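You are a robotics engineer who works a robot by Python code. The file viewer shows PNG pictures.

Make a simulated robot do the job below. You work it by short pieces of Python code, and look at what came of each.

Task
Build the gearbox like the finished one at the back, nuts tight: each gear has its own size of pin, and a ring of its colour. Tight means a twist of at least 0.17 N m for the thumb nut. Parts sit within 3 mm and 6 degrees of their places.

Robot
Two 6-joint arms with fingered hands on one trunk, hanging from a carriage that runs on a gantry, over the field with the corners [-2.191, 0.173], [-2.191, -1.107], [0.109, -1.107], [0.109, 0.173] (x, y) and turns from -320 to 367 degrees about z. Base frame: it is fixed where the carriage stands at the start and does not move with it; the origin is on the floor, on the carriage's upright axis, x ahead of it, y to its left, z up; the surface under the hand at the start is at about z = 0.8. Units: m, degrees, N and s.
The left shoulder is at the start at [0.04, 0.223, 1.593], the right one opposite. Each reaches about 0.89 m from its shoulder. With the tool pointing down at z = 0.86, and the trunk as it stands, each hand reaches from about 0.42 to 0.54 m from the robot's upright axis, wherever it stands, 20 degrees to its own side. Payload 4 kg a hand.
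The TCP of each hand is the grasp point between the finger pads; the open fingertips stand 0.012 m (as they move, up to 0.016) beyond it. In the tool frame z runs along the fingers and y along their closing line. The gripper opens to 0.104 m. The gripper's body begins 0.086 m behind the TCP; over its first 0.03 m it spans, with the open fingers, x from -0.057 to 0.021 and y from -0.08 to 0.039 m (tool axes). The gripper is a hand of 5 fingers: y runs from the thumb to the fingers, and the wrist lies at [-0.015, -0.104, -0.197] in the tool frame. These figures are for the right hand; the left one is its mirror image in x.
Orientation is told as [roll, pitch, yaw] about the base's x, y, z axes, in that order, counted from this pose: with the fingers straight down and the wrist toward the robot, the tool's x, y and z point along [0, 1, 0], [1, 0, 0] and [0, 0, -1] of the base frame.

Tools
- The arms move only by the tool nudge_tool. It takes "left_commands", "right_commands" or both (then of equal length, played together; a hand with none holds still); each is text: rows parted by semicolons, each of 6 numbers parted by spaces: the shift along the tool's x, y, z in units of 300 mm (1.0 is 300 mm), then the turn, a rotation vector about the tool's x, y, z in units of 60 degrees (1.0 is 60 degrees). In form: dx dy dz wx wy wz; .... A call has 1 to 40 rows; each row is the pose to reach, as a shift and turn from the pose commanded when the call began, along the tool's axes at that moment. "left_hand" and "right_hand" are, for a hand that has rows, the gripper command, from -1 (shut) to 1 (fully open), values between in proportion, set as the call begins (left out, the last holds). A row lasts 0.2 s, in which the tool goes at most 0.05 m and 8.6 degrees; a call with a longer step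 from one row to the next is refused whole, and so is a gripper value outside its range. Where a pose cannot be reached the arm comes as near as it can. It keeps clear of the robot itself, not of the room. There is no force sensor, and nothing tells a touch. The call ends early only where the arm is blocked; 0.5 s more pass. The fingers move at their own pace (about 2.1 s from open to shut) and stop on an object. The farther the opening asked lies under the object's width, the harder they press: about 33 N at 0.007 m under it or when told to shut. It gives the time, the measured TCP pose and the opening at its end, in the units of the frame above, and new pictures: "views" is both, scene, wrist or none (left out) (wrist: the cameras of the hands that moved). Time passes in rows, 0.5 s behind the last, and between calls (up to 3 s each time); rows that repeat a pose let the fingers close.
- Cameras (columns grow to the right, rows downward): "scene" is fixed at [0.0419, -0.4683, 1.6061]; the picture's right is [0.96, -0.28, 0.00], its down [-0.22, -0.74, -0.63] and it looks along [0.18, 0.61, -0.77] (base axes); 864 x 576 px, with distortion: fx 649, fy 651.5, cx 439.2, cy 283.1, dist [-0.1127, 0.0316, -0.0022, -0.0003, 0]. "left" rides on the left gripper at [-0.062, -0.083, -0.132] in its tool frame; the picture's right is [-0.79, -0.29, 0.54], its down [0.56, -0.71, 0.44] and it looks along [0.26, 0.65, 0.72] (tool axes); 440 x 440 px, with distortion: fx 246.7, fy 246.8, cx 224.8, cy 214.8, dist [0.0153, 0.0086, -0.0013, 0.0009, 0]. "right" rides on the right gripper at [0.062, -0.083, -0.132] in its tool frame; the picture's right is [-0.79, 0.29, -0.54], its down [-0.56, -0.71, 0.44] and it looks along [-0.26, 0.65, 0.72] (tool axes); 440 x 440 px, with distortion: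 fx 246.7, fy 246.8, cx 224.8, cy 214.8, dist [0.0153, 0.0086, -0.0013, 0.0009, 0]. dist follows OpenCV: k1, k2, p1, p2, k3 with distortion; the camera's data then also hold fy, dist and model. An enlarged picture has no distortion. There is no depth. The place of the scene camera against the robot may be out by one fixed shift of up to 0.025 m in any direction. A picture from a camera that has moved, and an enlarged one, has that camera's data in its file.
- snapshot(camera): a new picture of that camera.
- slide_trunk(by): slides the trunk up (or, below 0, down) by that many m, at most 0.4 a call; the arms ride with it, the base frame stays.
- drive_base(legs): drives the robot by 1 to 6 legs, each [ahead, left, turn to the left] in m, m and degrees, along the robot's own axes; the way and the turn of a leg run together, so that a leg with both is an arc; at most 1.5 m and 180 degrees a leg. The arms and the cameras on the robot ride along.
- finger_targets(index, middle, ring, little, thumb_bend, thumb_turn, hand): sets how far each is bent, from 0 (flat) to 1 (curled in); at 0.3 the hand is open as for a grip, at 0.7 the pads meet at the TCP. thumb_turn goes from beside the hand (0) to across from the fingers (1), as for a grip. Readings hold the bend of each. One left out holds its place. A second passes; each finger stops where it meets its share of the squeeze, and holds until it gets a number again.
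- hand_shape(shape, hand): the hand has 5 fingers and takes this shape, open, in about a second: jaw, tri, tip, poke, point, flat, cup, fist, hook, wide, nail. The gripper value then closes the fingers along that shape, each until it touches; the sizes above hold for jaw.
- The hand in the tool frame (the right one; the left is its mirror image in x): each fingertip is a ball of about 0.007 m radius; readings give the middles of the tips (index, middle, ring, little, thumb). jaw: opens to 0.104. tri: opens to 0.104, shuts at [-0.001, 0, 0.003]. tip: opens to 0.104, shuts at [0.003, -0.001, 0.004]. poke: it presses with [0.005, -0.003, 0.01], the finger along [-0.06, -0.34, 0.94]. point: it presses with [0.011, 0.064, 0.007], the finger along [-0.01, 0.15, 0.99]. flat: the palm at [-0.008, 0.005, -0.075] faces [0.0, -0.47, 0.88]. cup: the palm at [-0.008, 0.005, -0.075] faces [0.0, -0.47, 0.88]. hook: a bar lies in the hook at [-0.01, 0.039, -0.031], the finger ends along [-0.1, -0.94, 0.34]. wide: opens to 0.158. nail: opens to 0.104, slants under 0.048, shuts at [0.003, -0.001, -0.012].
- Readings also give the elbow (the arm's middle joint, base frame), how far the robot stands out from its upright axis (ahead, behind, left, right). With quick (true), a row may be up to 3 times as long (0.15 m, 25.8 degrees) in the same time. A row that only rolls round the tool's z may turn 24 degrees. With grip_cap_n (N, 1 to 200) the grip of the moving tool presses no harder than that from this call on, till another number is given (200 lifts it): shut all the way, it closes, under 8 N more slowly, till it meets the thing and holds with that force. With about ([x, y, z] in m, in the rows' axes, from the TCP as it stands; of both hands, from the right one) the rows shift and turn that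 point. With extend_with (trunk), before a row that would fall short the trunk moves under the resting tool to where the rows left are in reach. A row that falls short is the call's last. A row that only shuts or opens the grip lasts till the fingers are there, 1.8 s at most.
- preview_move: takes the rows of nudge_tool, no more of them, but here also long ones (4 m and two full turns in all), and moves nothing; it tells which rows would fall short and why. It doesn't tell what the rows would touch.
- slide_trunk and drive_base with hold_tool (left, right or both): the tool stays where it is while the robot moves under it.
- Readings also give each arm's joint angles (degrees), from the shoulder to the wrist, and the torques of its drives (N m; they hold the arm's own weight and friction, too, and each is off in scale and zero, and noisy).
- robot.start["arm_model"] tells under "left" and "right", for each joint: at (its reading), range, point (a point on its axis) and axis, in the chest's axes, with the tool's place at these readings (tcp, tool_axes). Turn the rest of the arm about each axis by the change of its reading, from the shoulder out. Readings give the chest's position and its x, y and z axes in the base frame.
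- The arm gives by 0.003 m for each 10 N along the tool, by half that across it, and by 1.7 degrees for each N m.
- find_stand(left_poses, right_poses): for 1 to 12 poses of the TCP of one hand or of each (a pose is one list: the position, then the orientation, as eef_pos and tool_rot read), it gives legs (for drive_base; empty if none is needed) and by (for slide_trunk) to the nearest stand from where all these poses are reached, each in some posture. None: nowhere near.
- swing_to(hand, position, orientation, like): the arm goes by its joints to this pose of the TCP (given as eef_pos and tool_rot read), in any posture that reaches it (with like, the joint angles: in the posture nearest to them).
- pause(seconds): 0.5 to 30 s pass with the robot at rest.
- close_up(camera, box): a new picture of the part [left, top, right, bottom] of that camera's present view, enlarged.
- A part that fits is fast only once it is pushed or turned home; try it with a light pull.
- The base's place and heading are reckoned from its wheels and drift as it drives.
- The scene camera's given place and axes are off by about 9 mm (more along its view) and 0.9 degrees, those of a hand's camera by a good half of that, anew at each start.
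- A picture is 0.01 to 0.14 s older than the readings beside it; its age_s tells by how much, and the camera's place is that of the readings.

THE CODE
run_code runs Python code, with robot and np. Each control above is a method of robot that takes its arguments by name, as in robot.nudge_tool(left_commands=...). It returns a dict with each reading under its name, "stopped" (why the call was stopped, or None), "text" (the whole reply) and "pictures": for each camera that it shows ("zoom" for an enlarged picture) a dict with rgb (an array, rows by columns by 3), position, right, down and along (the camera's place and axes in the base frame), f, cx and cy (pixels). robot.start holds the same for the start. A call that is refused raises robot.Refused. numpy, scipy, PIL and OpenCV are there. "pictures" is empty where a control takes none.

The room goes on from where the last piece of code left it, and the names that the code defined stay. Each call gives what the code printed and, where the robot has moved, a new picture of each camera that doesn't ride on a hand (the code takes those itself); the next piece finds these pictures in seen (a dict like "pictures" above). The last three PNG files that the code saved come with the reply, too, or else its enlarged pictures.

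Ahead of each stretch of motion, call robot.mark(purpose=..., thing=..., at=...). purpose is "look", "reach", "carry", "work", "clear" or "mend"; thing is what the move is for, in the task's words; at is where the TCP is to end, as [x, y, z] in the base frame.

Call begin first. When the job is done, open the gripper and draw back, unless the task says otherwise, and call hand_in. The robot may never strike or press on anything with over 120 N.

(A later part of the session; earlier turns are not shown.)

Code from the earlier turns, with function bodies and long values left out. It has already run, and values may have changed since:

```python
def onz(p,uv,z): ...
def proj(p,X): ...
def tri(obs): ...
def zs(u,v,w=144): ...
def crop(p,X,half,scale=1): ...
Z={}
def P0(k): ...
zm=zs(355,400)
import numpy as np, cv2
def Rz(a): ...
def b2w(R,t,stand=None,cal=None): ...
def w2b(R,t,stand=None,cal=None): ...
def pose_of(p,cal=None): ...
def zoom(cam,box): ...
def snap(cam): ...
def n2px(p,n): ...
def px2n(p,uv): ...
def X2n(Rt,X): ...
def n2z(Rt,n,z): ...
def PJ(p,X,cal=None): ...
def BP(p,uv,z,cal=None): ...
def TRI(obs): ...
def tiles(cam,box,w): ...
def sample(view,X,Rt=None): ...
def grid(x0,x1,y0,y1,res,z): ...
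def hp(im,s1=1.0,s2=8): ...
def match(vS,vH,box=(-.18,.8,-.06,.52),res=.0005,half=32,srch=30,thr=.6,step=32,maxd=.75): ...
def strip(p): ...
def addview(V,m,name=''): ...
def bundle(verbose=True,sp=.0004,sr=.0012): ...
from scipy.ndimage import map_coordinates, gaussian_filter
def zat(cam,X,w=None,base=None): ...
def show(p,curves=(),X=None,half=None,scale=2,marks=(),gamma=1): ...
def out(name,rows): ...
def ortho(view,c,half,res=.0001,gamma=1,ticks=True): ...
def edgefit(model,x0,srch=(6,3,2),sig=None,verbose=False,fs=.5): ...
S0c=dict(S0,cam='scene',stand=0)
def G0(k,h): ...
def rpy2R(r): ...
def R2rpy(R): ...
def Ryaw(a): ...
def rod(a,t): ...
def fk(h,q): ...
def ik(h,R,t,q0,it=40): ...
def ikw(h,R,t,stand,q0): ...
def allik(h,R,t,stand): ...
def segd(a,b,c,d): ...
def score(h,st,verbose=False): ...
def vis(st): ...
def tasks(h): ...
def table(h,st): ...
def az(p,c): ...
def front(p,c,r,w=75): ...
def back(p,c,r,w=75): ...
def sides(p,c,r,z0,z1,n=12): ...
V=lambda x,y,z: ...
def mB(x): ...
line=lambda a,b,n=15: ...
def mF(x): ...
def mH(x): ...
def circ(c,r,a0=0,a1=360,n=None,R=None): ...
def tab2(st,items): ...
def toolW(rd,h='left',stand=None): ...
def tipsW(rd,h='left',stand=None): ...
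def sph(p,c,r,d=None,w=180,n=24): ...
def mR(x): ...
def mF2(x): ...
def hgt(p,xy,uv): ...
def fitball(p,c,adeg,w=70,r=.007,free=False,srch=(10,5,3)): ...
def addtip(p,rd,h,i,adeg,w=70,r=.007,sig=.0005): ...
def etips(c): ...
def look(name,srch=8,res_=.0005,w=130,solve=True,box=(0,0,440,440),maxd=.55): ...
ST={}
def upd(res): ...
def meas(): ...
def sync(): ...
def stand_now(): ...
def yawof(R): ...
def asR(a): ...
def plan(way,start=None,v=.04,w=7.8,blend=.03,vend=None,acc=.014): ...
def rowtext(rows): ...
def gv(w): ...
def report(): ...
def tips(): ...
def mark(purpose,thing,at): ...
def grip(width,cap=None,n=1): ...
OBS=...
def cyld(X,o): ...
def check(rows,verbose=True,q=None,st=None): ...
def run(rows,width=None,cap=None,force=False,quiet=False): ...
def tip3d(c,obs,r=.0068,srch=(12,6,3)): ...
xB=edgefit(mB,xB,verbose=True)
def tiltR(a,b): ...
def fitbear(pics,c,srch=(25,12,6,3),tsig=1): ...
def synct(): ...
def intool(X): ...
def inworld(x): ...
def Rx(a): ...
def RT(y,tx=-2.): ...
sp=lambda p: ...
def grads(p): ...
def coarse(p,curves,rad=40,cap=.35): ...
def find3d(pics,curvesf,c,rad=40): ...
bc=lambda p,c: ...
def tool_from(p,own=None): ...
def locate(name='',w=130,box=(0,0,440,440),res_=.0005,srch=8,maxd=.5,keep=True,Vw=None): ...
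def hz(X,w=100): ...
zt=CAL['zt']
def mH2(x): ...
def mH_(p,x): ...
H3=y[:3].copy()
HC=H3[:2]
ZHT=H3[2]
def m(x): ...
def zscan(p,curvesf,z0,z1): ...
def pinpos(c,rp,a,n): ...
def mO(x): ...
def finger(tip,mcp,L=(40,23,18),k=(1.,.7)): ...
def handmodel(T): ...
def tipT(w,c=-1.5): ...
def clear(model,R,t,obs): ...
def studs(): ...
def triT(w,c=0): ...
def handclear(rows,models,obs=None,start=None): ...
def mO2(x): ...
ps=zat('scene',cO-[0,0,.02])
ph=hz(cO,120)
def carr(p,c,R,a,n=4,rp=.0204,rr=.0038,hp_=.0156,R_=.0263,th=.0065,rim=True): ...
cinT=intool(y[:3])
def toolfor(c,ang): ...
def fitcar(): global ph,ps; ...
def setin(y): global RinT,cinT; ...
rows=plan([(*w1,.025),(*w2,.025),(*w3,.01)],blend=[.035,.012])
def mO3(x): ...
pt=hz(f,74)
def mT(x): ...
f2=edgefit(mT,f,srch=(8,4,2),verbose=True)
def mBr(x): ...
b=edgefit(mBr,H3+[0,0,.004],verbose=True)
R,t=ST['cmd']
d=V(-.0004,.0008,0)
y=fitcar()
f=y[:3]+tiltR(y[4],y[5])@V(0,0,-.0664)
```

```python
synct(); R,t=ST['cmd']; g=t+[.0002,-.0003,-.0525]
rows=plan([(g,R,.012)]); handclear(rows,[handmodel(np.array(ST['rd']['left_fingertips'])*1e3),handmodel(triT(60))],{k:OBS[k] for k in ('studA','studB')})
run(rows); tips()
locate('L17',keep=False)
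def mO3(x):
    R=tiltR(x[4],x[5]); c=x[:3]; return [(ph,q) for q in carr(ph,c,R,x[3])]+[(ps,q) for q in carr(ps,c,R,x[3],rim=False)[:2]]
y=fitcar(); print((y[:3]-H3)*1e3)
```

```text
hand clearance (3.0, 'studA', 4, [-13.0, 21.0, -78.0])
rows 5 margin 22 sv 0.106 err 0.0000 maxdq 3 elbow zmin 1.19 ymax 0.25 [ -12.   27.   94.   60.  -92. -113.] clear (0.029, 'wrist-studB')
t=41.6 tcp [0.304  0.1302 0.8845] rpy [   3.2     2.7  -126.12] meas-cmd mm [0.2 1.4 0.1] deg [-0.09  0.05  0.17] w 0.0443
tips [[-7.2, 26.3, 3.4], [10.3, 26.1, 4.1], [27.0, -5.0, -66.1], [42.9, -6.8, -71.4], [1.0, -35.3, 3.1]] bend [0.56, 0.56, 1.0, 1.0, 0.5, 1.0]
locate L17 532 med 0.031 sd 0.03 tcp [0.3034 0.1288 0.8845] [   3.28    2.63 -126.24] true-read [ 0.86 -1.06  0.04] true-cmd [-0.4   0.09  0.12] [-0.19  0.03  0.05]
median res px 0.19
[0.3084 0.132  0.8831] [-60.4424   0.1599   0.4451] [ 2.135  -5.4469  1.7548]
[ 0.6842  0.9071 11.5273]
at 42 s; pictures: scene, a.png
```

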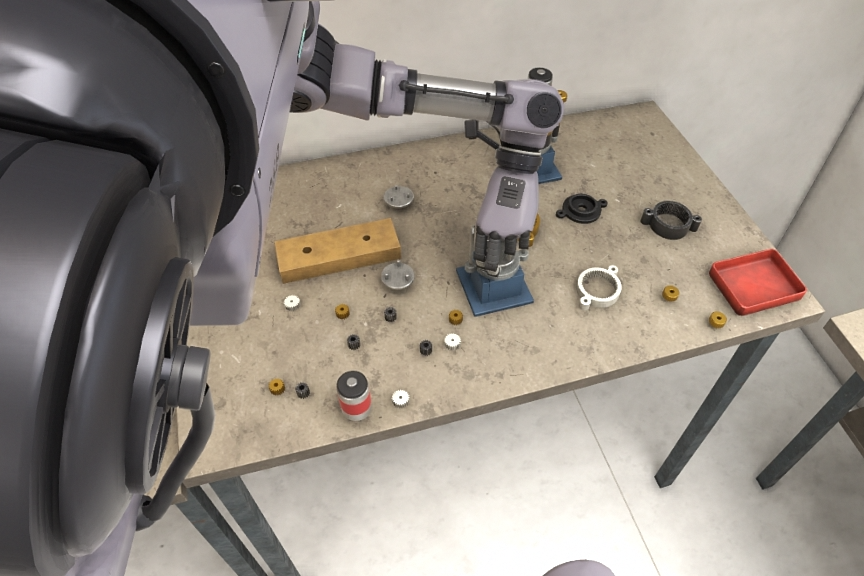

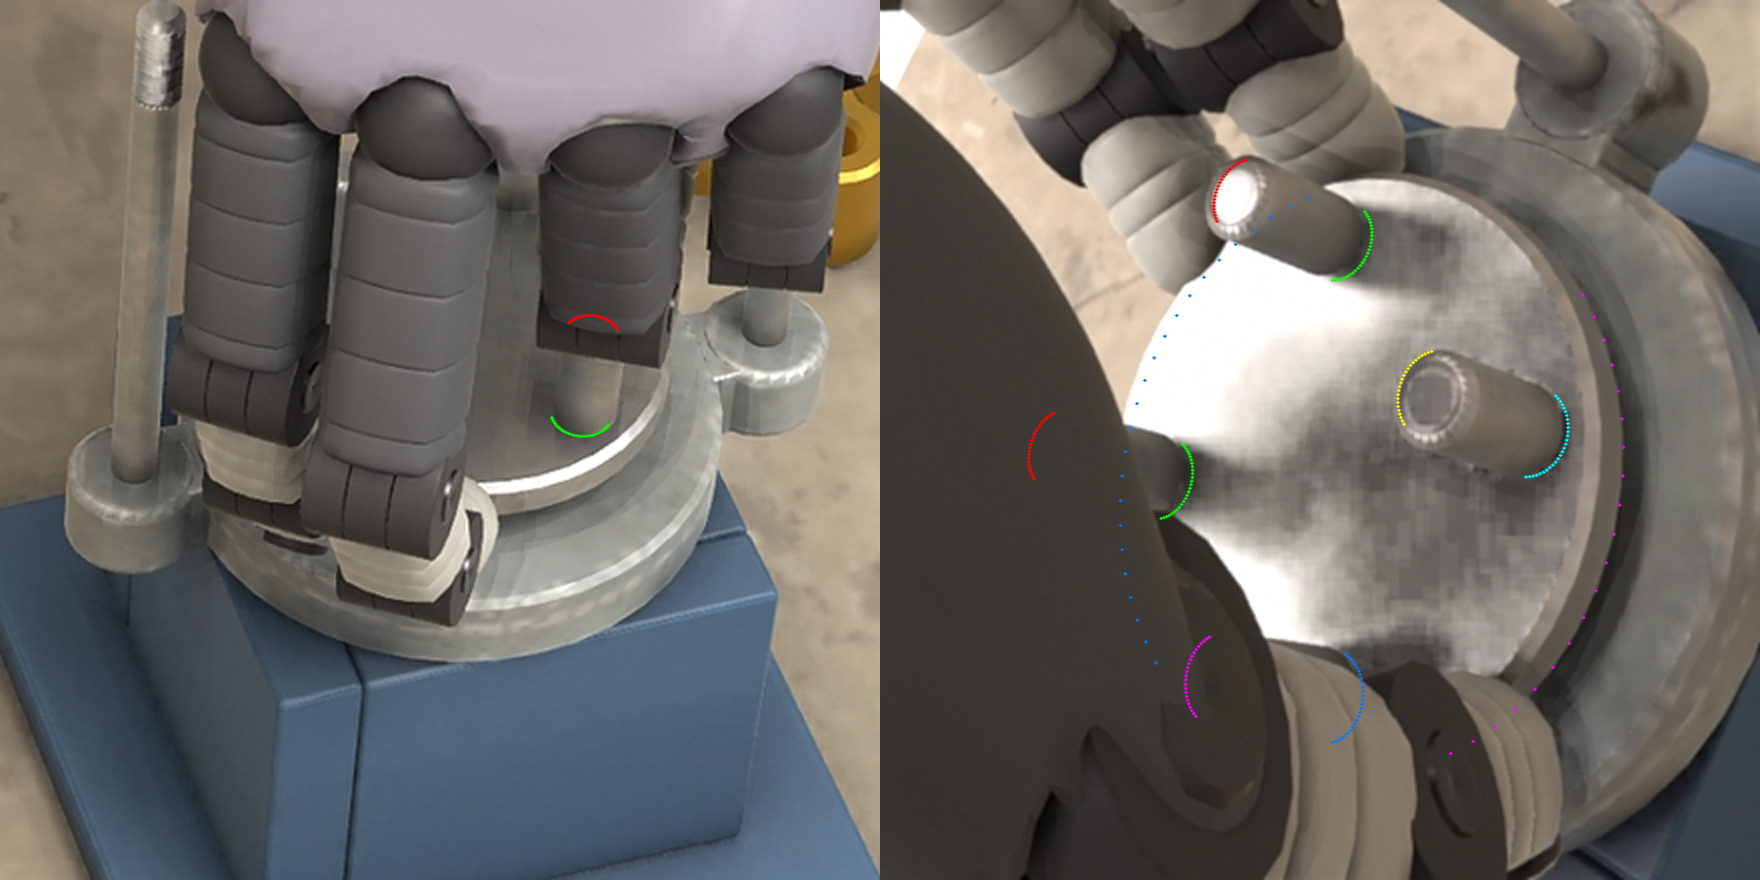

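```python
def polar(p,c,r,R=None,n=720):
    X=circ(c,r,0,360*(n-1)/n,n,R); q=PJ(p,X); g=p['rgb'].astype(np.float32)
    return np.stack([map_coordinates(g[...,k],[q[:,1],q[:,0]],order=1) for k in range(3)],-1)
def teeth(p,c,rs,Ns,rin,R=None,mask=None):
    a=np.arange(720)*np.pi/360; ref=np.median(polar(p,c,rin,R),0); s=0
    for r_ in rs: s=s-np.minimum(np.linalg.norm(np.sqrt(polar(p,c,r_,R))-np.sqrt(ref),axis=1),3)
    if mask is not None: s=np.where(mask(np.degrees(a)),s-s[mask(np.degrees(a))].mean(),0)
    F={N:((s-s.mean())*np.exp(1j*N*a)).sum() for N in Ns}; N=max(F,key=lambda k:abs(F[k]))
    return N,(np.degrees(np.angle(F[N]))/N)%(360/N),round(abs(F[N])/np.sqrt(np.mean([abs(v)**2 for v in F.values()])),1)
GT=dict(k=dict(h=.0155,rb=.0042,ro=.0095,N=18),g=dict(h=.013,rb=.0032,ro=.0109,N=21),w=dict(h=.010,rb=.0023,ro=.0124,N=24))
GE={}; ims=[]
for k in ['k1','k2','k3','k4','g1','g2','g3','w1','w2','w3']:
    G=GT[k[0]]; p=Z[k]; c=G0(k,G['h']); c=BP(p,PJ(p,c)+coarse(p,[circ(c,G['rb'])],14),c[2])
    x=edgefit(lambda x:[(p,circ(V(x[0],x[1],c[2]),x[2]))],[c[0],c[1],G['rb']],srch=(3,2)); c=V(x[0],x[1],c[2])
    N,ph_,q=teeth(p,c,[G['ro']-.0012,G['ro']-.0008,G['ro']-.0016],range(14,30),G['ro']-.0035)
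    GE[k]=dict(c=c,ph=ph_); print(k,c,'rb %.2f'%(x[2]*1e3),N,round(ph_,1),q)
    tp=circ(c,G['ro'],ph_,ph_+360-360/N,N); ims.append(show(p,[tp,tp-[0,0,G['h']]],c-[0,0,.005],70,2.5))
out('a.png',[ims[:4],ims[4:7],ims[7:]])
```

```text
k1 [0.1325 0.1175 0.8171] rb 4.15 16 14.1 2.2
k2 [0.0672 0.0827 0.8171] rb 4.15 25 10.1 1.6
k3 [0.1689 0.0427 0.8171] rb 4.17 14 1.2 1.8
k4 [-0.0202  0.0207  0.8171] rb 4.17 16 20.3 2.0
g1 [0.0619 0.1445 0.8146] rb 3.18 20 0.7 4.0
g2 [0.2283 0.085  0.8146] rb 3.18 20 8.2 3.9
g3 [-0.0553  0.037   0.8146] rb 3.19 20 12.4 4.0
w1 [-0.0119  0.1841  0.8116] rb 2.35 23 1.1 4.0
w2 [0.2106 0.0436 0.8116] rb 2.36 23 1.3 4.0
w3 [ 0.1116 -0.0294  0.8116] rb 2.36 23 13.0 4.0
at 42 s; pictures: a.png
```

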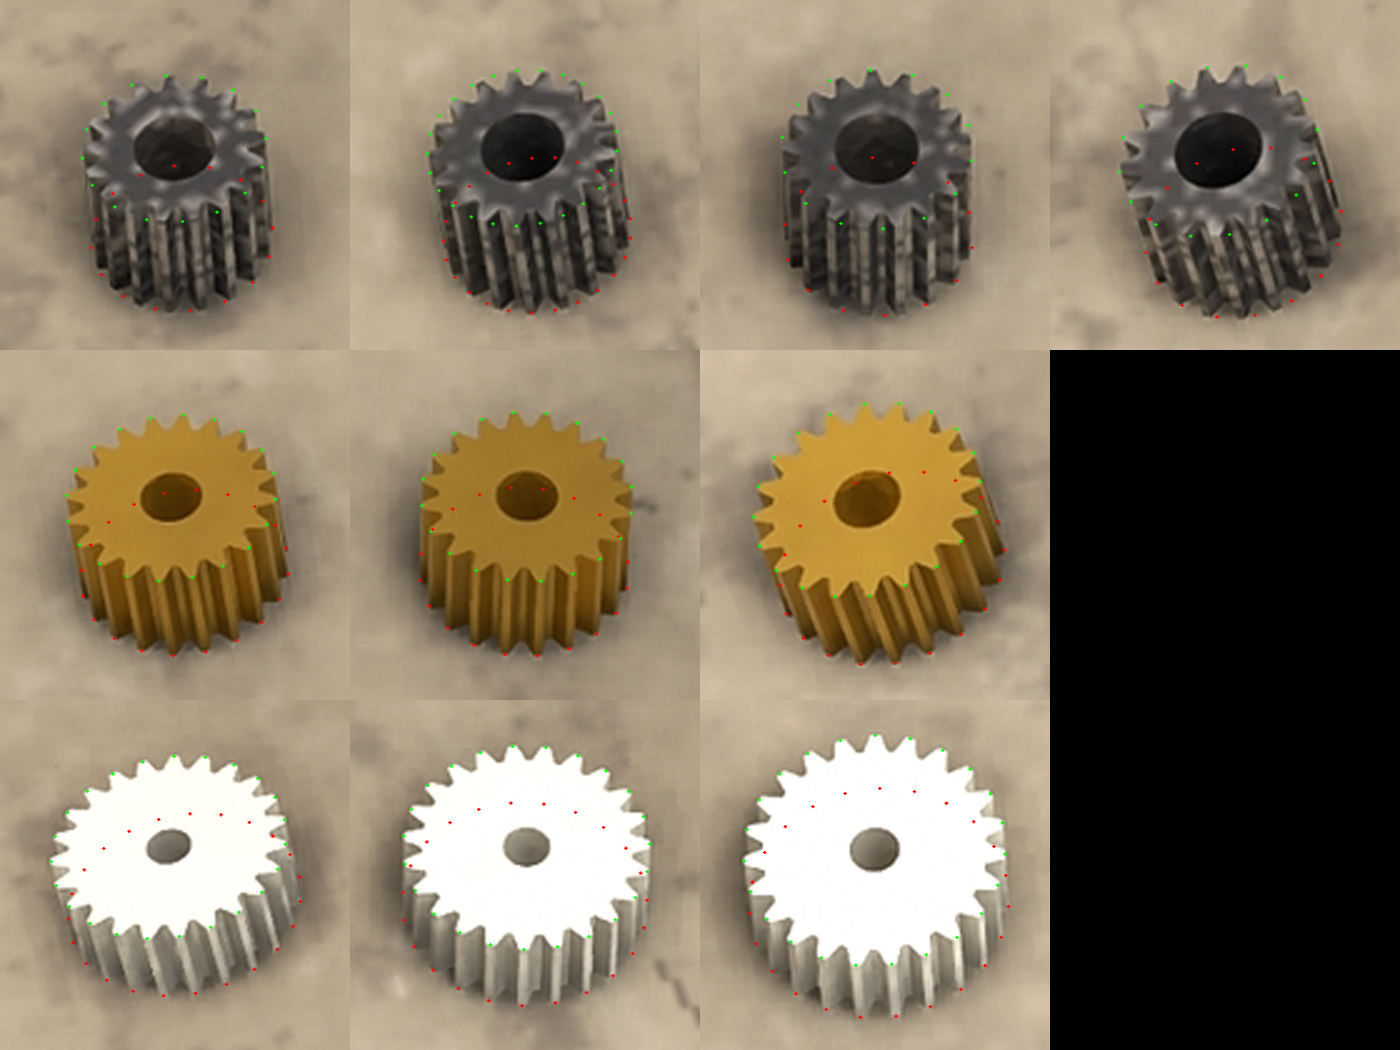

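```python
for k in ['k1','k2','k3','k4']:
    p=Z[k]; c=GE[k]['c']; A=az(p,c)+180
    print(k,teeth(p,c,[.0083,.0087,.0079],range(14,22),.006,mask=lambda a:np.abs((a-A+180)%360-180)<85))
RG={}; ims=[]
def ringcurves(p,c,a,h,R=np.eye(3),bottom=True):
    A=az(p,c); u=R@V(np.cos(a),np.sin(a),0); L=[circ(c,.035,A+110,A+250,R=R),circ(c,.035,A-50,A+50,R=R)]
    if bottom: L+=[circ(c-R@V(0,0,h),.035,A-50,A+50,R=R)]
    for s in (-1,1): L+=[circ(c+s*.043*u-R@V(0,0,.001),.0033,A+110,A+250,R=R),circ(c+s*.043*u-R@V(0,0,.0008),.008,A+120,A+240,R=R)]
    return L
for k,h,a,off in (('ringK',.026,-27,(0,-.004)),('ringG',.02,91,(0,-.005)),('ringW',.016,33.5,(.001,0))):
    p=Z[k]; c=G0(k,h)+[*off,0]; a=np.radians(a); c=BP(p,PJ(p,c)+coarse(p,ringcurves(p,c,a,h),14),c[2])
    m=lambda x:[(p,q) for q in ringcurves(p,V(x[0],x[1],zt+x[3]),x[2],x[3])]
    x=edgefit(m,[c[0],c[1],a,h],srch=(5,3,2),verbose=True); c=V(x[0],x[1],zt+x[3]); RG[k]=dict(c=c,a=x[2],h=x[3])
    print(k,c,np.degrees(x[2]),x[3],teeth(p,c,[.0285,.029,.0295],range(50,66),.033)); ims.append(show(p,[i[1] for i in m(x)],c-[0,0,.01],190,1.5))
out('a.png',[ims])
```

```text
k1 (16, np.float64(15.088804653677668), np.float64(1.5))
k2 (19, np.float64(8.26653255479328), np.float64(1.3))
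k3 (18, np.float64(16.31781490084948), np.float64(1.3))
k4 (15, np.float64(17.41797050724107), np.float64(1.4))
median res px 0.17
ringK [0.6561 0.1771 0.8289] -27.082731646195143 0.027247323129071927 (52, np.float64(5.093958152315879), np.float64(2.3))
median res px 0.19
ringG [0.3951 0.2477 0.8208] 90.71773313342922 0.019187526383601633 (58, np.float64(1.4648922424317923), np.float64(3.9))
median res px 0.18
ringW [0.468  0.077  0.8174] 33.65676817444362 0.015817723306069217 (58, np.float64(0.2985979251546379), np.float64(4.0))
at 42 s; pictures: a.png
```

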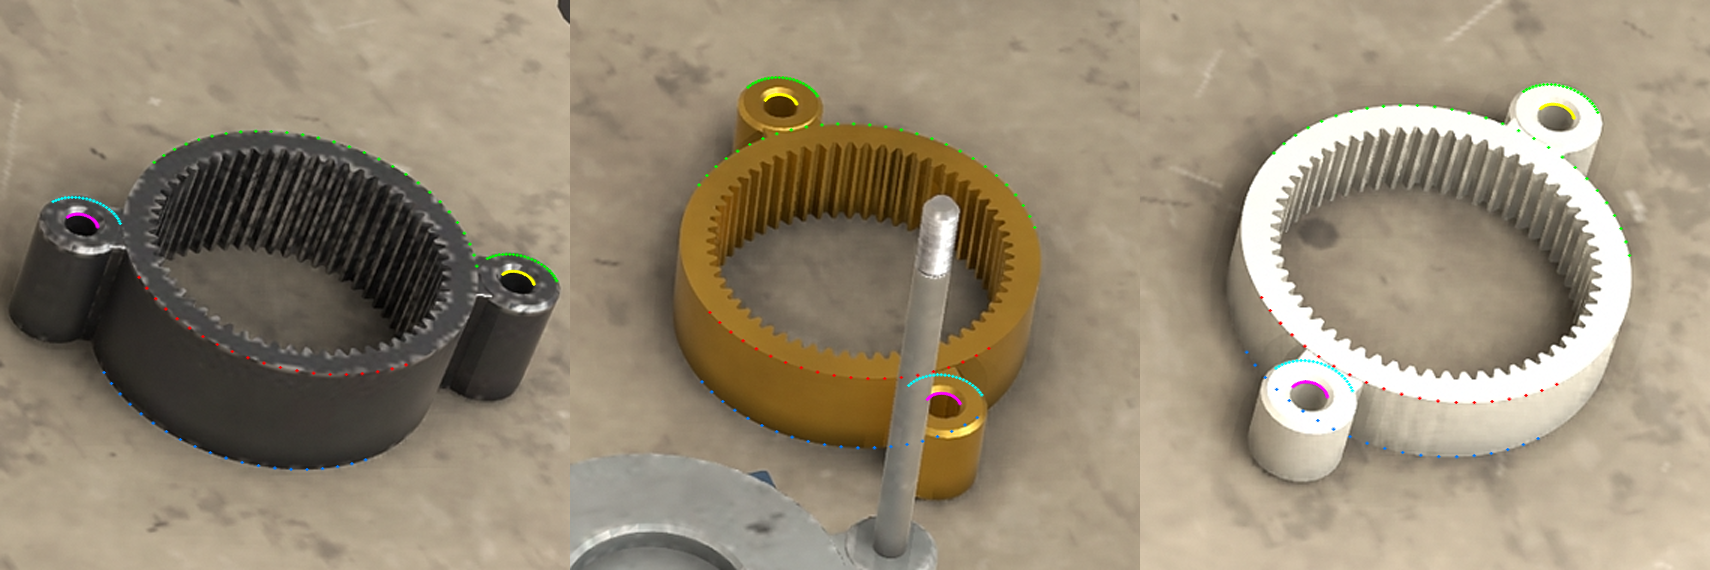

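```python
ims=[]; CA={}
for k,h,rp,rr,hp_,a,off in (('cM',.022,.019,.0028,.0125,68,(0,-.005)),('cS',.019,.0175,.002,.0095,91,(-.002,-.003))):
    p=Z[k]; c=G0(k,h)+[*off,0]; a=np.radians(a)
    cf=lambda c,a,rp,rr,hp_,R_,th:carr(p,c,np.eye(3),a,3,rp,rr,hp_,R_,th)
    c=BP(p,PJ(p,c)+coarse(p,cf(c,a,rp,rr,hp_,.0265,.005),20),c[2])
    m=lambda x:[(p,q) for q in cf(V(x[0],x[1],c[2]),*x[2:])]
    x=edgefit(m,[c[0],c[1],a,rp,rr,hp_,.0265,.005],srch=(6,3,2),verbose=True); print(k,x,np.degrees(x[2])); CA[k]=dict(c=V(x[0],x[1],c[2]),a=x[2],rp=x[3],rr=x[4],hp=x[5],R=x[6],th=x[7])
    ims.append(show(p,[i[1] for i in m(x)],c,130,2.2))
p=zm; p['cam']='scene'; p['stand']=0
def mM(x):
    c=V(x[0],x[1],zt+x[2]); return [(p,back(p,c,.0068,70)),(p,back(p,c-[0,0,.004],.0198,70)),(p,front(p,c-[0,0,x[3]],.0203,60))]+[(p,q) for q in sides(p,c,.0203,c[2]-.05,c[2]-.02)]
c=BP(p,[417,175],zt+.083); xM=edgefit(mM,[c[0],c[1],.083,.071],sig=[1,1,1e-6,1],srch=(8,4,2),verbose=True); print('motor',xM); ims.append(show(p,[i[1] for i in mM(xM)],c-[0,0,.03],170,1.7))
NU={}
for k in ('n1','n2'):
    p=Z[k]; c=G0(k,.02); m=lambda x:[(p,back(p,V(x[0],x[1],zt+.019),x[2],70)),(p,front(p,V(x[0],x[1],zt+x[3]),x[2],60)),(p,back(p,V(x[0],x[1],zt+.019),.0033,70))]
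    c=BP(p,PJ(p,c)+coarse(p,[i[1] for i in m([c[0],c[1],.0125,.008])],14),c[2]); x=edgefit(m,[c[0],c[1],.0125,.008],verbose=True); print(k,x); NU[k]=V(x[0],x[1],zt+.02); ims.append(show(p,[i[1] for i in m(x)],c-[0,0,.005],80,3))
p=Z['cover']; c=G0('cover',.006)+[-.003,-.005,0]
def covcurves(p,c,a,R=np.eye(3)):
    A=az(p,c); u=R@V(np.cos(a),np.sin(a),0); L=[circ(c-R@V(0,0,.0058),.035,A-50,A+50,R=R)]
    for s in (-1,1): L+=[circ(c+s*.043*u-R@V(0,0,.001),.0033,A+110,A+250,R=R),circ(c+s*.043*u-R@V(0,0,.0008),.008,A+120,A+240,R=R),circ(c+s*.043*u-R@V(0,0,.0058),.008,A-60,A+60,R=R)]
    return L
c[2]=zt+.0064; c=BP(p,PJ(p,c)+coarse(p,covcurves(p,c,.05),16),c[2])
m=lambda x:[(p,q) for q in covcurves(p,V(x[0],x[1],c[2]),x[2])]+[(p,back(p,V(x[0],x[1],zt+x[3]),x[4],40)),(p,front(p,V(x[0],x[1],zt+x[3]),x[4],50))]
x=edgefit(m,[c[0],c[1],.05,.016,.0255],verbose=True); print('cover',x); RG['cover']=dict(c=V(x[0],x[1],c[2]),a=x[2],h=.0064); ims.append(show(p,[i[1] for i in m(x)],c,170,1.7))
out('a.png',[ims[:3],ims[3:]])
print([BP(S0c,uv,zt+.032) for uv in ((276,240),(391,218),(400,244),(280,268))])
```

```text
median res px 0.21
cM [0.1605 0.1812 1.2274 0.019  0.0029 0.0124 0.026  0.0074] 70.32334318103041
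median res px 0.14
cS [0.2071 0.363  1.5812 0.0174 0.0021 0.006  0.0261 0.0071] 90.59568480812844
median res px 0.34
motor [ 0.0488 -0.0312  0.083   0.0691]
median res px 0.13
n1 [0.5722 0.0283 0.0125 0.0089]
median res px 0.18
n2 [ 0.6187 -0.04    0.0125  0.0089]
median res px 0.12
cover [0.5203 0.2568 0.0566 0.0153 0.026 ]
[array([-0.0179,  0.3016,  0.8336]), array([0.1783, 0.2982, 0.8336]), array([0.1784, 0.2353, 0.8336]), array([-0.0192,  0.2381,  0.8336])]
at 42 s; pictures: a.png
```

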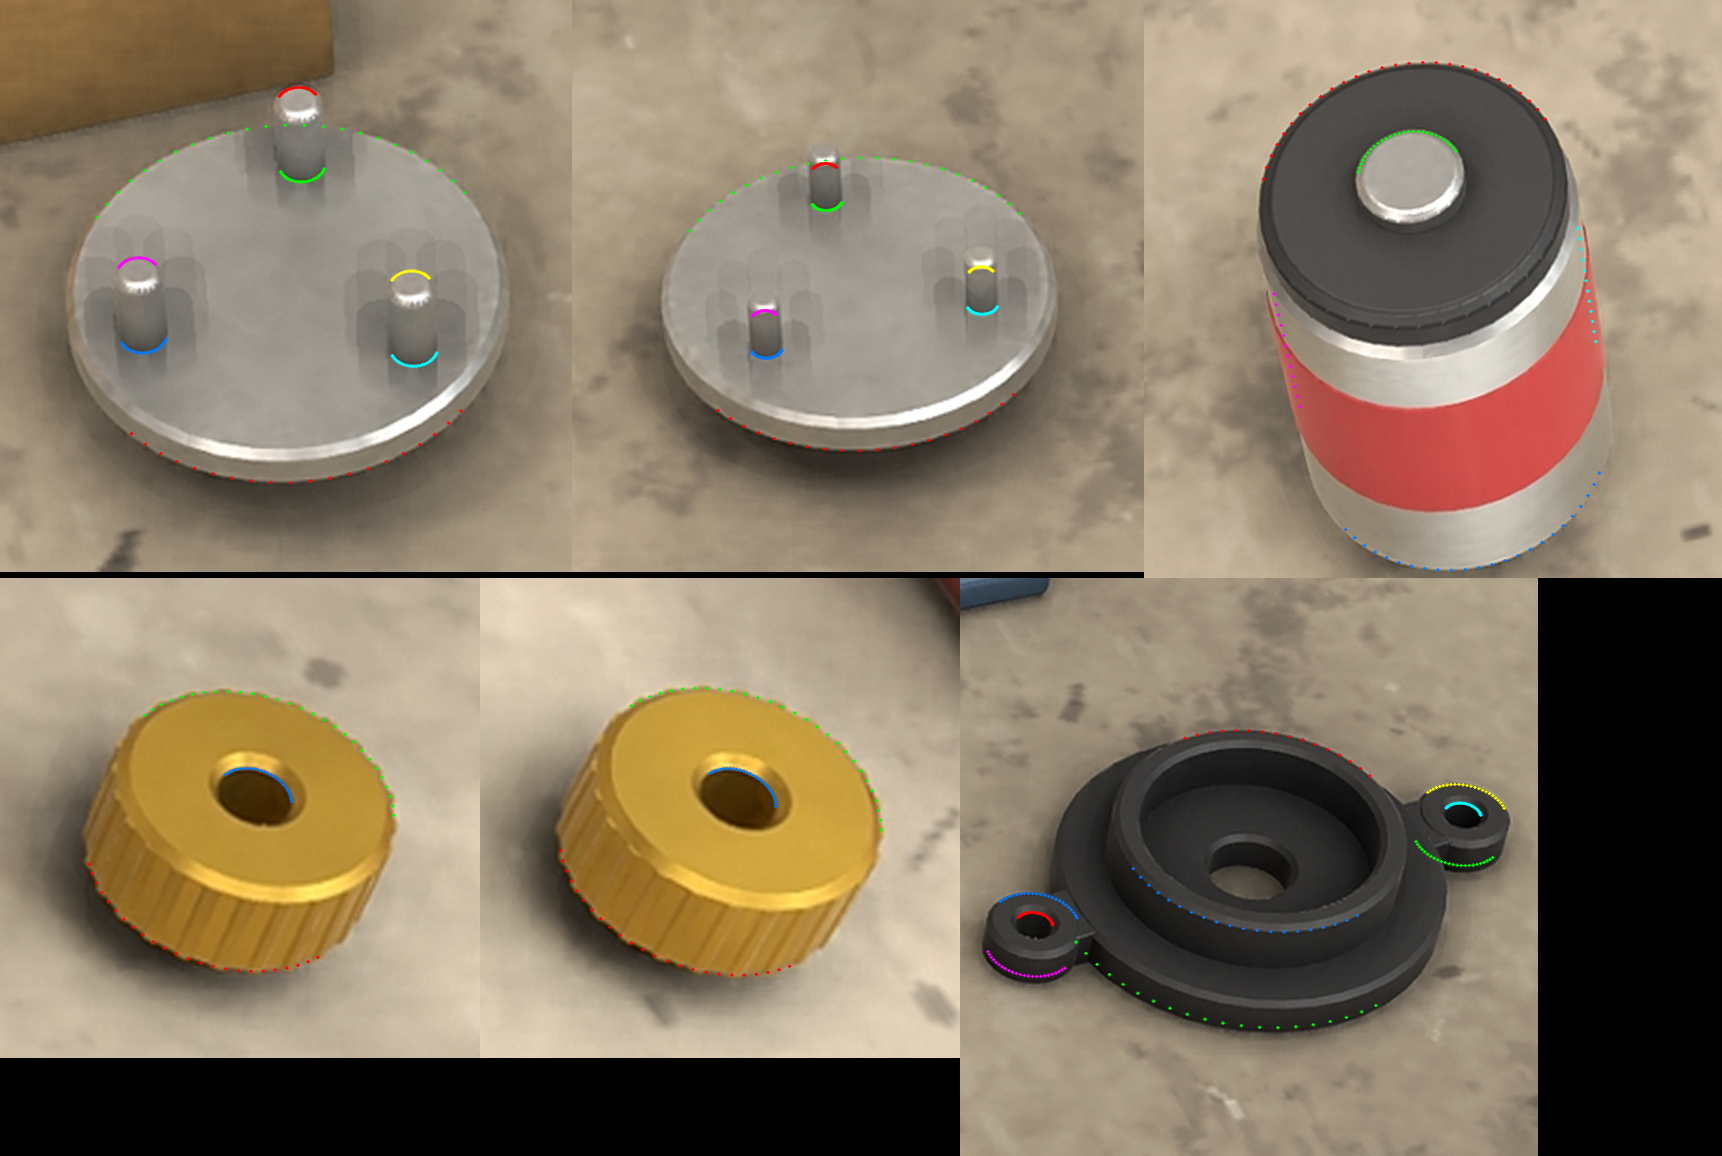

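```python
TOB={}
for k,g in GE.items(): TOB[k]=(g['c'][:2],GT[k[0]]['ro'],g['c'][2])
for k,g in CA.items(): TOB[k]=(g['c'][:2],.027,g['c'][2]+g['hp'])
for k,g in RG.items():
    TOB[k]=(g['c'][:2],.035,g['c'][2]+(.01 if k=='cover' else 0))
    for s in (-1,1): TOB[k+str(s)]=(g['c'][:2]+s*.043*np.array([np.cos(g['a']),np.sin(g['a'])]),.008,g['c'][2])
for k,c in NU.items(): TOB[k]=(c[:2],.0125,c[2])
TOB['motor']=(xM[:2],.0225,zt+.086); OBS['motor']=TOB['motor']
for i,xx in enumerate(np.linspace(-.005,.165,9)):
    for j,yy in enumerate((.25,.287)): TOB['blk%d%d'%(i,j)]=(np.array([xx,yy]),.02,zt+.035)
TOB['stand']=(HC,.048,ZHT-.01); TOB['foot']=(HC,.07,zt+.007)
def allobs(skip=()): 
    d=dict(TOB); d.update(OBS); return {k:v for k,v in d.items() if not any(k==s or k in (s+'1',s+'-1') for s in skip)}
def mclear(models,R,t,obs):
    w=(99,'')
    for M in models:
        X=M[0]@R.T+t
        for k,o in obs.items():
            if np.linalg.norm(o[0]-t[:2])<.2: w=min(w,(round(float((cyld(X,o)-M[1]).min())*1e3),k))
    return w
def yawtable(k,c,models,ys=range(-160,101,20),st=None,skip=()):
    s=k+': '
    for y in ys:
        R=RT(y); q,e,mg,sv,P=ikw('left',R,c,st or stand_now(),[-20,20,100,0,-50,0]); q2,e2,mg2,sv2,_=ikw('left',R,c+[0,0,.05],st or stand_now(),q)
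        if max(e,e2)>1e-4: continue
        cl=mclear(models,R,c,allobs((k,)+tuple(skip))); s+=' %d:[m%d s%d c%d%s]'%(y,min(mg,mg2),min(sv,sv2)*1e3,cl[0],cl[1] if cl[0]<12 else '')
    print(s)
for k in GE: yawtable(k,V(*GE[k]['c'][:2],zt+(.014 if k[0]=='k' else .0115)),[handmodel(tipT(GT[k[0]]['ro']*2e3+12,0))])
```

```text
k1:  -160:[m7 s112 c16] -140:[m20 s115 c6cM] -120:[m28 s113 c0cM] -100:[m22 s100 c1cM] -80:[m17 s80 c9cM] -60:[m12 s62 c15] -40:[m10 s49 c13] -20:[m9 s41 c8cM] 20:[m11 s37 c7cM] 40:[m14 s61 c11cM] 60:[m11 s85 c-2cM] 80:[m8 s108 c-7cM] 100:[m8 s127 c-2cM]
k2:  -160:[m9 s108 c27] -140:[m21 s110 c28] -120:[m21 s109 c24] -100:[m15 s100 c18] -80:[m10 s84 c16] -60:[m6 s62 c21] -40:[m4 s44 c29] -20:[m3 s31 c35] 20:[m5 s44 c25] 40:[m7 s60 c20] 60:[m4 s80 c24] 80:[m1 s100 c17] 100:[m0 s118 c10g1]
k3:  -160:[m1 s119 c1w2] -140:[m11 s120 c8w2] -120:[m26 s119 c16] -100:[m31 s112 c23] -80:[m26 s102 c22] -60:[m21 s87 c22] -40:[m18 s76 c16] -20:[m17 s61 c7w2] 0:[m12 s15 c-1w2] 20:[m10 s41 c-3w2] 40:[m5 s68 c1w2] 60:[m1 s91 c9w2] 100:[m0 s126 c24]
k4:  -160:[m9 s113 c2g3] -140:[m16 s111 c10g3] -120:[m13 s111 c7motor] -100:[m8 s106 c1motor] -80:[m3 s87 c7motor] -60:[m0 s62 c5g3] 40:[m0 s76 c17]
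g1:  -160:[m15 s109 c24] -140:[m22 s111 c23] -120:[m17 s107 c27] -100:[m12 s88 c16] -80:[m7 s64 c8k2] -60:[m3 s42 c9k2] -40:[m1 s25 c19] -20:[m2 s33 c22] 20:[m3 s45 c27] 40:[m5 s58 c25] 60:[m9 s77 c23] 80:[m10 s98 c16] 100:[m10 s118 c14]
g2:  -160:[m1 s118 c-7foot] -140:[m12 s120 c-7foot] -120:[m26 s123 c-5foot] -100:[m39 s116 c-5studA] -80:[m33 s99 c-10studA] -60:[m27 s82 c-8stand] -40:[m24 s73 c-8stand] -20:[m23 s68 c-5stand] 0:[m22 s20 c-3studA] 20:[m18 s43 c-5foot] 40:[m13 s71 c-9stand] 60:[m10 s96 c-7stand] 80:[m8 s116 c-4foot] 100:[m9 s128 c2foot]
g3:  -160:[m10 s115 c10k4] -140:[m13 s113 c19] -120:[m8 s112 c17] -100:[m4 s103 c14] -80:[m0 s78 c14]
w1:  -160:[m15 s110 c24] -140:[m11 s110 c13] -120:[m7 s98 c6blk00] -100:[m3 s74 c1blk00] 60:[m1 s70 c5blk10] 80:[m4 s86 c-1blk00] 100:[m9 s107 c-6blk00]
w2:  -160:[m0 s127 c-7k3] -140:[m10 s128 c1k3] -120:[m24 s127 c-1g2] -100:[m37 s118 c0g2] -80:[m32 s105 c8g2] -60:[m27 s90 c17] -40:[m24 s81 c10k3] -20:[m20 s69 c0k3] 0:[m14 s16 c-5k3] 20:[m11 s44 c-1k3] 40:[m6 s71 c9k3] 60:[m3 s95 c0g2] 80:[m2 s114 c-5g2] 100:[m2 s125 c-1g2]
w3:  -160:[m5 s120 c-9motor] -140:[m12 s116 c-3motor] -120:[m18 s116 c8motor] -100:[m21 s114 c17] -80:[m20 s110 c20] -60:[m16 s94 c18] -40:[m9 s76 c5motor] -20:[m1 s45 c-7motor] 0:[m8 s20 c-13motor] 20:[m1 s45 c-8motor]
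at 42 s; pictures: none, as the robot has not moved
```

```python
synct(); R,t=ST['cmd']
OBS['cO']=(HC,.0265,ZHT+.026)
mark('clear','output carrier',V(.25,.04,ZHT+.055))
grip(.06,cap=200)
via=V(.255,.035,ZHT+.055)
rows=plan([(V(t[0]+.002,t[1]+.001,ZHT+.056),RT(-128),.02),(V(.288,.065,ZHT+.056),RT(-120)),(via,RT(-112))],blend=[.02,.02])
print(handclear(rows,[handmodel(triT(60))],{k:OBS[k] for k in ('studA','studB')}),handclear(rows[2:],[handmodel(triT(60))],{k:OBS[k] for k in ('cO',)},start=rows[1]), mclear([handmodel(tipT(104,0))],RT(-112),via,allobs()))
check(rows)
```

```text
rows 1 margin 23 sv 0.118 err 0.0000 maxdq 0 elbow zmin 1.19 ymax 0.22 [ -12.   27.   94.   60.  -92. -113.] clear (0.03, 'wrist-studB')
t=43.1 tcp [0.3039 0.13   0.8846] rpy [   3.3     2.5  -126.22] meas-cmd mm [0.5 1.1 0.1] deg [-0.12  0.06  0.01] w 0.0604
hand clearance (4.2, 'studA', 0, [-13.0, 21.0, -78.0])
hand clearance (8.0, 'cO', 0, [0.0, -37.0, 3.0])
4.2 8.0 (28, 'cO')
rows 7 margin 16 sv 0.109 err 0.0000 maxdq 6 elbow zmin 1.18 ymax 0.23 [-20.  20. 112.  57. -91. -90.] clear (0.036, 'wrist-studB')
at 43 s; pictures: scene
```

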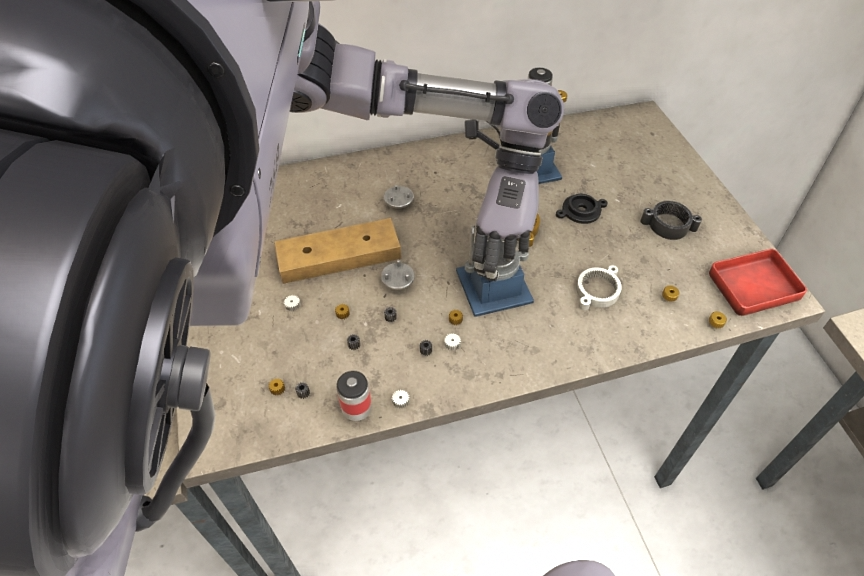

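```python
run(rows)
k='k3'; c=GE[k]['c']; hov=V(c[0],c[1],zt+.045)-Ryaw(-100)@V(-.0035,-.002,0)
mark('reach','black gear',hov)
upd(robot.hand_shape(shape='tip',hand='left')); tips()
rows=plan([(hov+[0,0,.035],RT(-100,-1)),(hov,RT(-100,-1))],blend=.035); handclear(rows,[handmodel(tipT(104,0)),handmodel(tipT(34,0))],allobs())
run(rows,width=.032); tips()
locate('L18'); ps=zat('scene',c+[0,0,.02]); ph=hz(c,130); pH=zat('scene',H3+[0,0,.02])
print(TRI([(Z[k],PJ(Z[k],c)),(ph,PJ(ph,c)+coarse(ph,[circ(c,.00416)],14))]),c)
def fitpins(pics,c,a,n,rp,rr,hp_,free=True,srch=(6,3,2)):
    def m(x): return [(p,q) for p in pics for q in carr(p,V(c[0]+x[2],c[1]+x[3],x[0]),np.eye(3),x[1],n,rp,rr,hp_,rim=False)]
    x=edgefit(m,[c[2],a,0,0],srch=srch,sig=[1,1,.0001,.0001],verbose=True); return x,m(x)
HB=H3+[.0004,.0002,0]
x,m=fitpins([pH],HB+[0,0,.0105],np.radians(-60.4),4,.0205,.0038,.0156); print('carrier top',x[0]-ZHT,np.degrees(x[1]),x[2:])
out('a.png',[[show(ps,[sph(ps,inworld(np.array(a)),.007) for a in ST['rd']['left_fingertips']],c+[0,0,.03],220,1.5),show(ph,[circ(c,.00416)],scale=1.5)],[show(pH,[i[1] for i in m],H3+[0,0,.02],200,2.5)]])
```

```text
rows 7 margin 16 sv 0.109 err 0.0000 maxdq 6 elbow zmin 1.18 ymax 0.23 [-20.  20. 112.  57. -91. -90.] clear (0.036, 'wrist-studB')
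t=44.9 tcp [0.2562 0.0362 0.9254] rpy [  -0.4    -2.   -112.12] meas-cmd mm [ 1.2  1.2 -1.2] deg [ 0.15  0.37 -0.14] w 0.0603
tips [[-11.8, 58.0, 2.8], [10.1, -2.1, -46.4], [26.0, -6.6, -56.1], [41.6, -10.5, -62.0], [-0.2, -58.7, 1.6]] bend [0.31, 0.92, 0.95, 0.96, 0.34, 0.98]
hand clearance (9,)
rows 6 margin 25 sv 0.108 err 0.0000 maxdq 6 elbow zmin 1.18 ymax 0.20 [-32.  14. 106.  52. -72. -94.] clear (0.037, 'wrist-studA')
t=47.6 tcp [0.1711 0.0419 0.8448] rpy [  -0.1    -1.1  -100.12] meas-cmd mm [-0.8  1.8 -1.8] deg [-0.08  0.12 -0.12] w 0.0335
tips [[-7.4, 21.9, 3.8], [9.6, -3.8, -47.8], [26.0, -6.6, -56.1], [41.6, -10.5, -62.0], [-0.2, -25.5, 2.5]] bend [0.58, 0.93, 0.95, 0.96, 0.57, 1.0]
locate L18 320 med 0.028 sd 0.05 tcp [0.1713 0.0406 0.8458] [  -0.04   -1.1  -100.23] true-read [ 0.83 -1.03 -0.31] true-cmd [-0.69  0.44 -0.82] [-0.09  0.06 -0.23]
(array([0.1687, 0.0423, 0.8178]), [array([-0.1,  0. ]), array([-0.1,  0.1])]) [0.1689 0.0427 0.8171]
median res px 0.29
carrier top 0.010884952142456661 -60.941832828238645 [ 0. -0.]
at 48 s; pictures: scene, a.png
```

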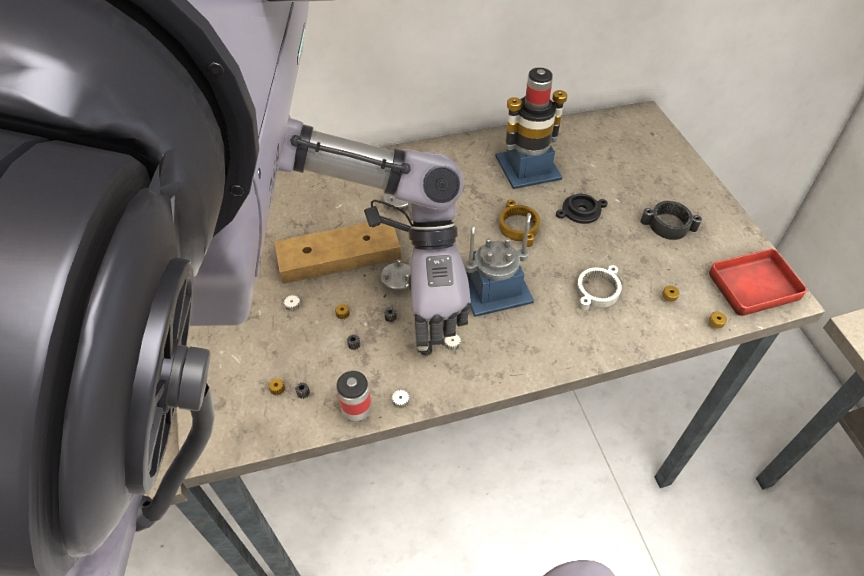

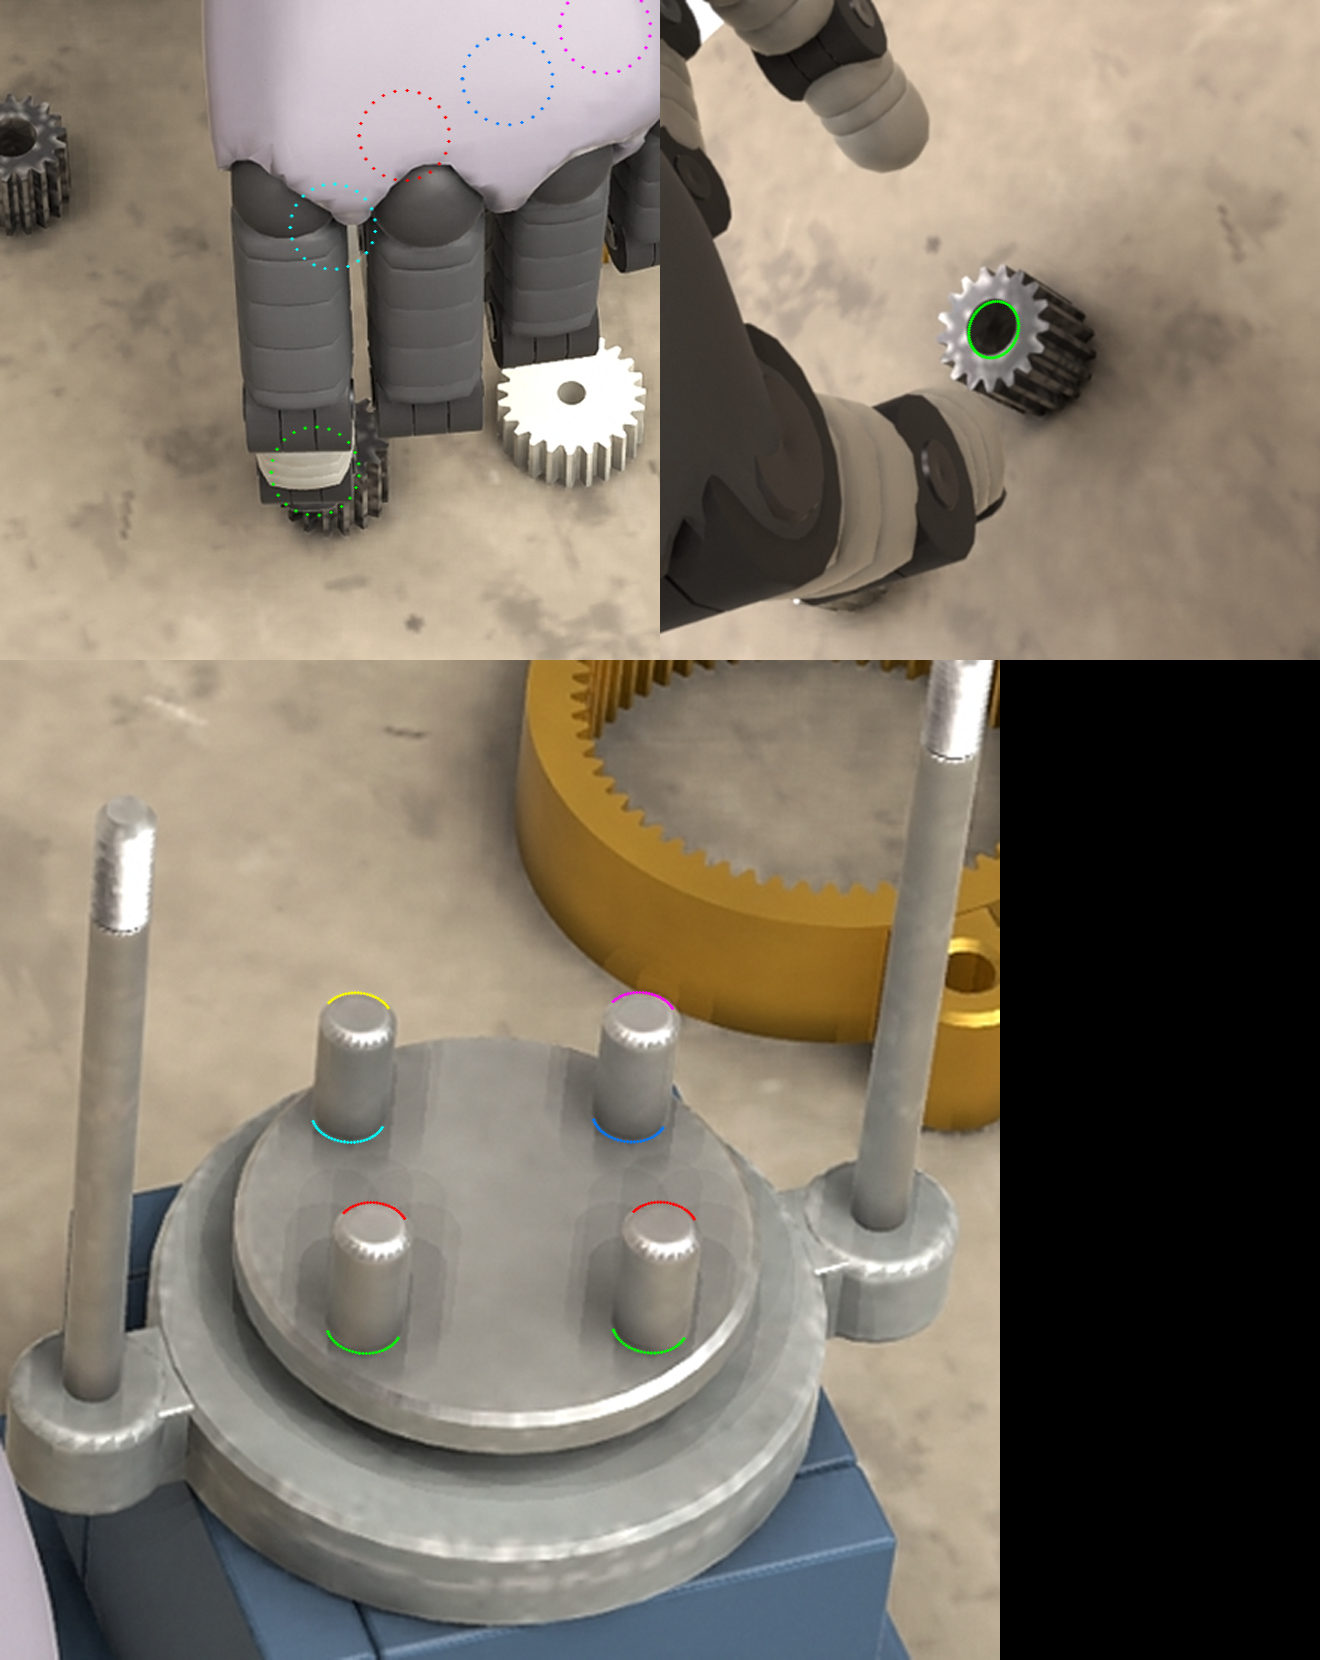

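```python
ZC=x[0]; AC=x[1]; GT['k'].update(h=.016,rb=.00416,N=17); GT['g'].update(rb=.00318,N=20,ro=.011); GT['w'].update(rb=.00236,N=23,ro=.0125)
for kk in GE: GE[kk]['c']=BP(Z[kk],PJ(Z[kk],GE[kk]['c']),zt+GT[kk[0]]['h'])
c=GE[k]['c']; synct(); Rg=RT(-100,-1); g=V(c[0],c[1],zt+.0137)-Ryaw(-100)@V(-.0036,-.0025,0)
mark('reach','black gear',g)
run(plan([(g+[0,0,.018],Rg,.012),(g,Rg,.01)],blend=.008)); grip(0,cap=6); tips()
locate('L19',keep=False); ph=hz(c,74); ps=zat('scene',c)
out('a.png',[[show(ps,[circ(c,.00416)],c,150,2.5),show(ph,[circ(c,.00416)],scale=1.8)]])
```

```text
rows 4 margin 35 sv 0.119 err 0.0000 maxdq 2 elbow zmin 1.19 ymax 0.17 [-29.  12.  98.  52. -70. -99.] clear (0.014, 'arm-studA')
t=48.9 tcp [0.1729 0.0393 0.8156] rpy [ -0.2   -1.1  -99.62] meas-cmd mm [ 1.  -0.   0.3] deg [-0.06  0.21  0.37] w 0.032
rows 1 margin 35 sv 0.121 err 0.0000 maxdq 0 elbow zmin 1.19 ymax 0.16 [-29.  12.  98.  52. -70. -99.] clear (0.014, 'arm-studA')
t=50.2 tcp [0.1724 0.0394 0.8157] rpy [ -0.3   -1.1  -99.62] meas-cmd mm [0.5 0.1 0.4] deg [-0.05  0.31  0.37] w 0.0128
tips [[-7.9, 12.3, 4.8], [10.5, -2.5, -49.4], [26.0, -7.1, -58.3], [41.6, -9.3, -63.2], [0.7, -12.8, 2.7]] bend [0.66, 0.94, 0.96, 0.97, 0.66, 1.0]
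locate L19 249 med 0.032 sd 0.05 tcp [0.1724 0.0392 0.8165] [ -0.05  -1.11 -99.73] true-read [ 0.37 -0.93  0.36] true-cmd [ 0.48 -0.09  1.16] [-0.1   0.07  0.27]
at 50 s; pictures: scene, a.png
```

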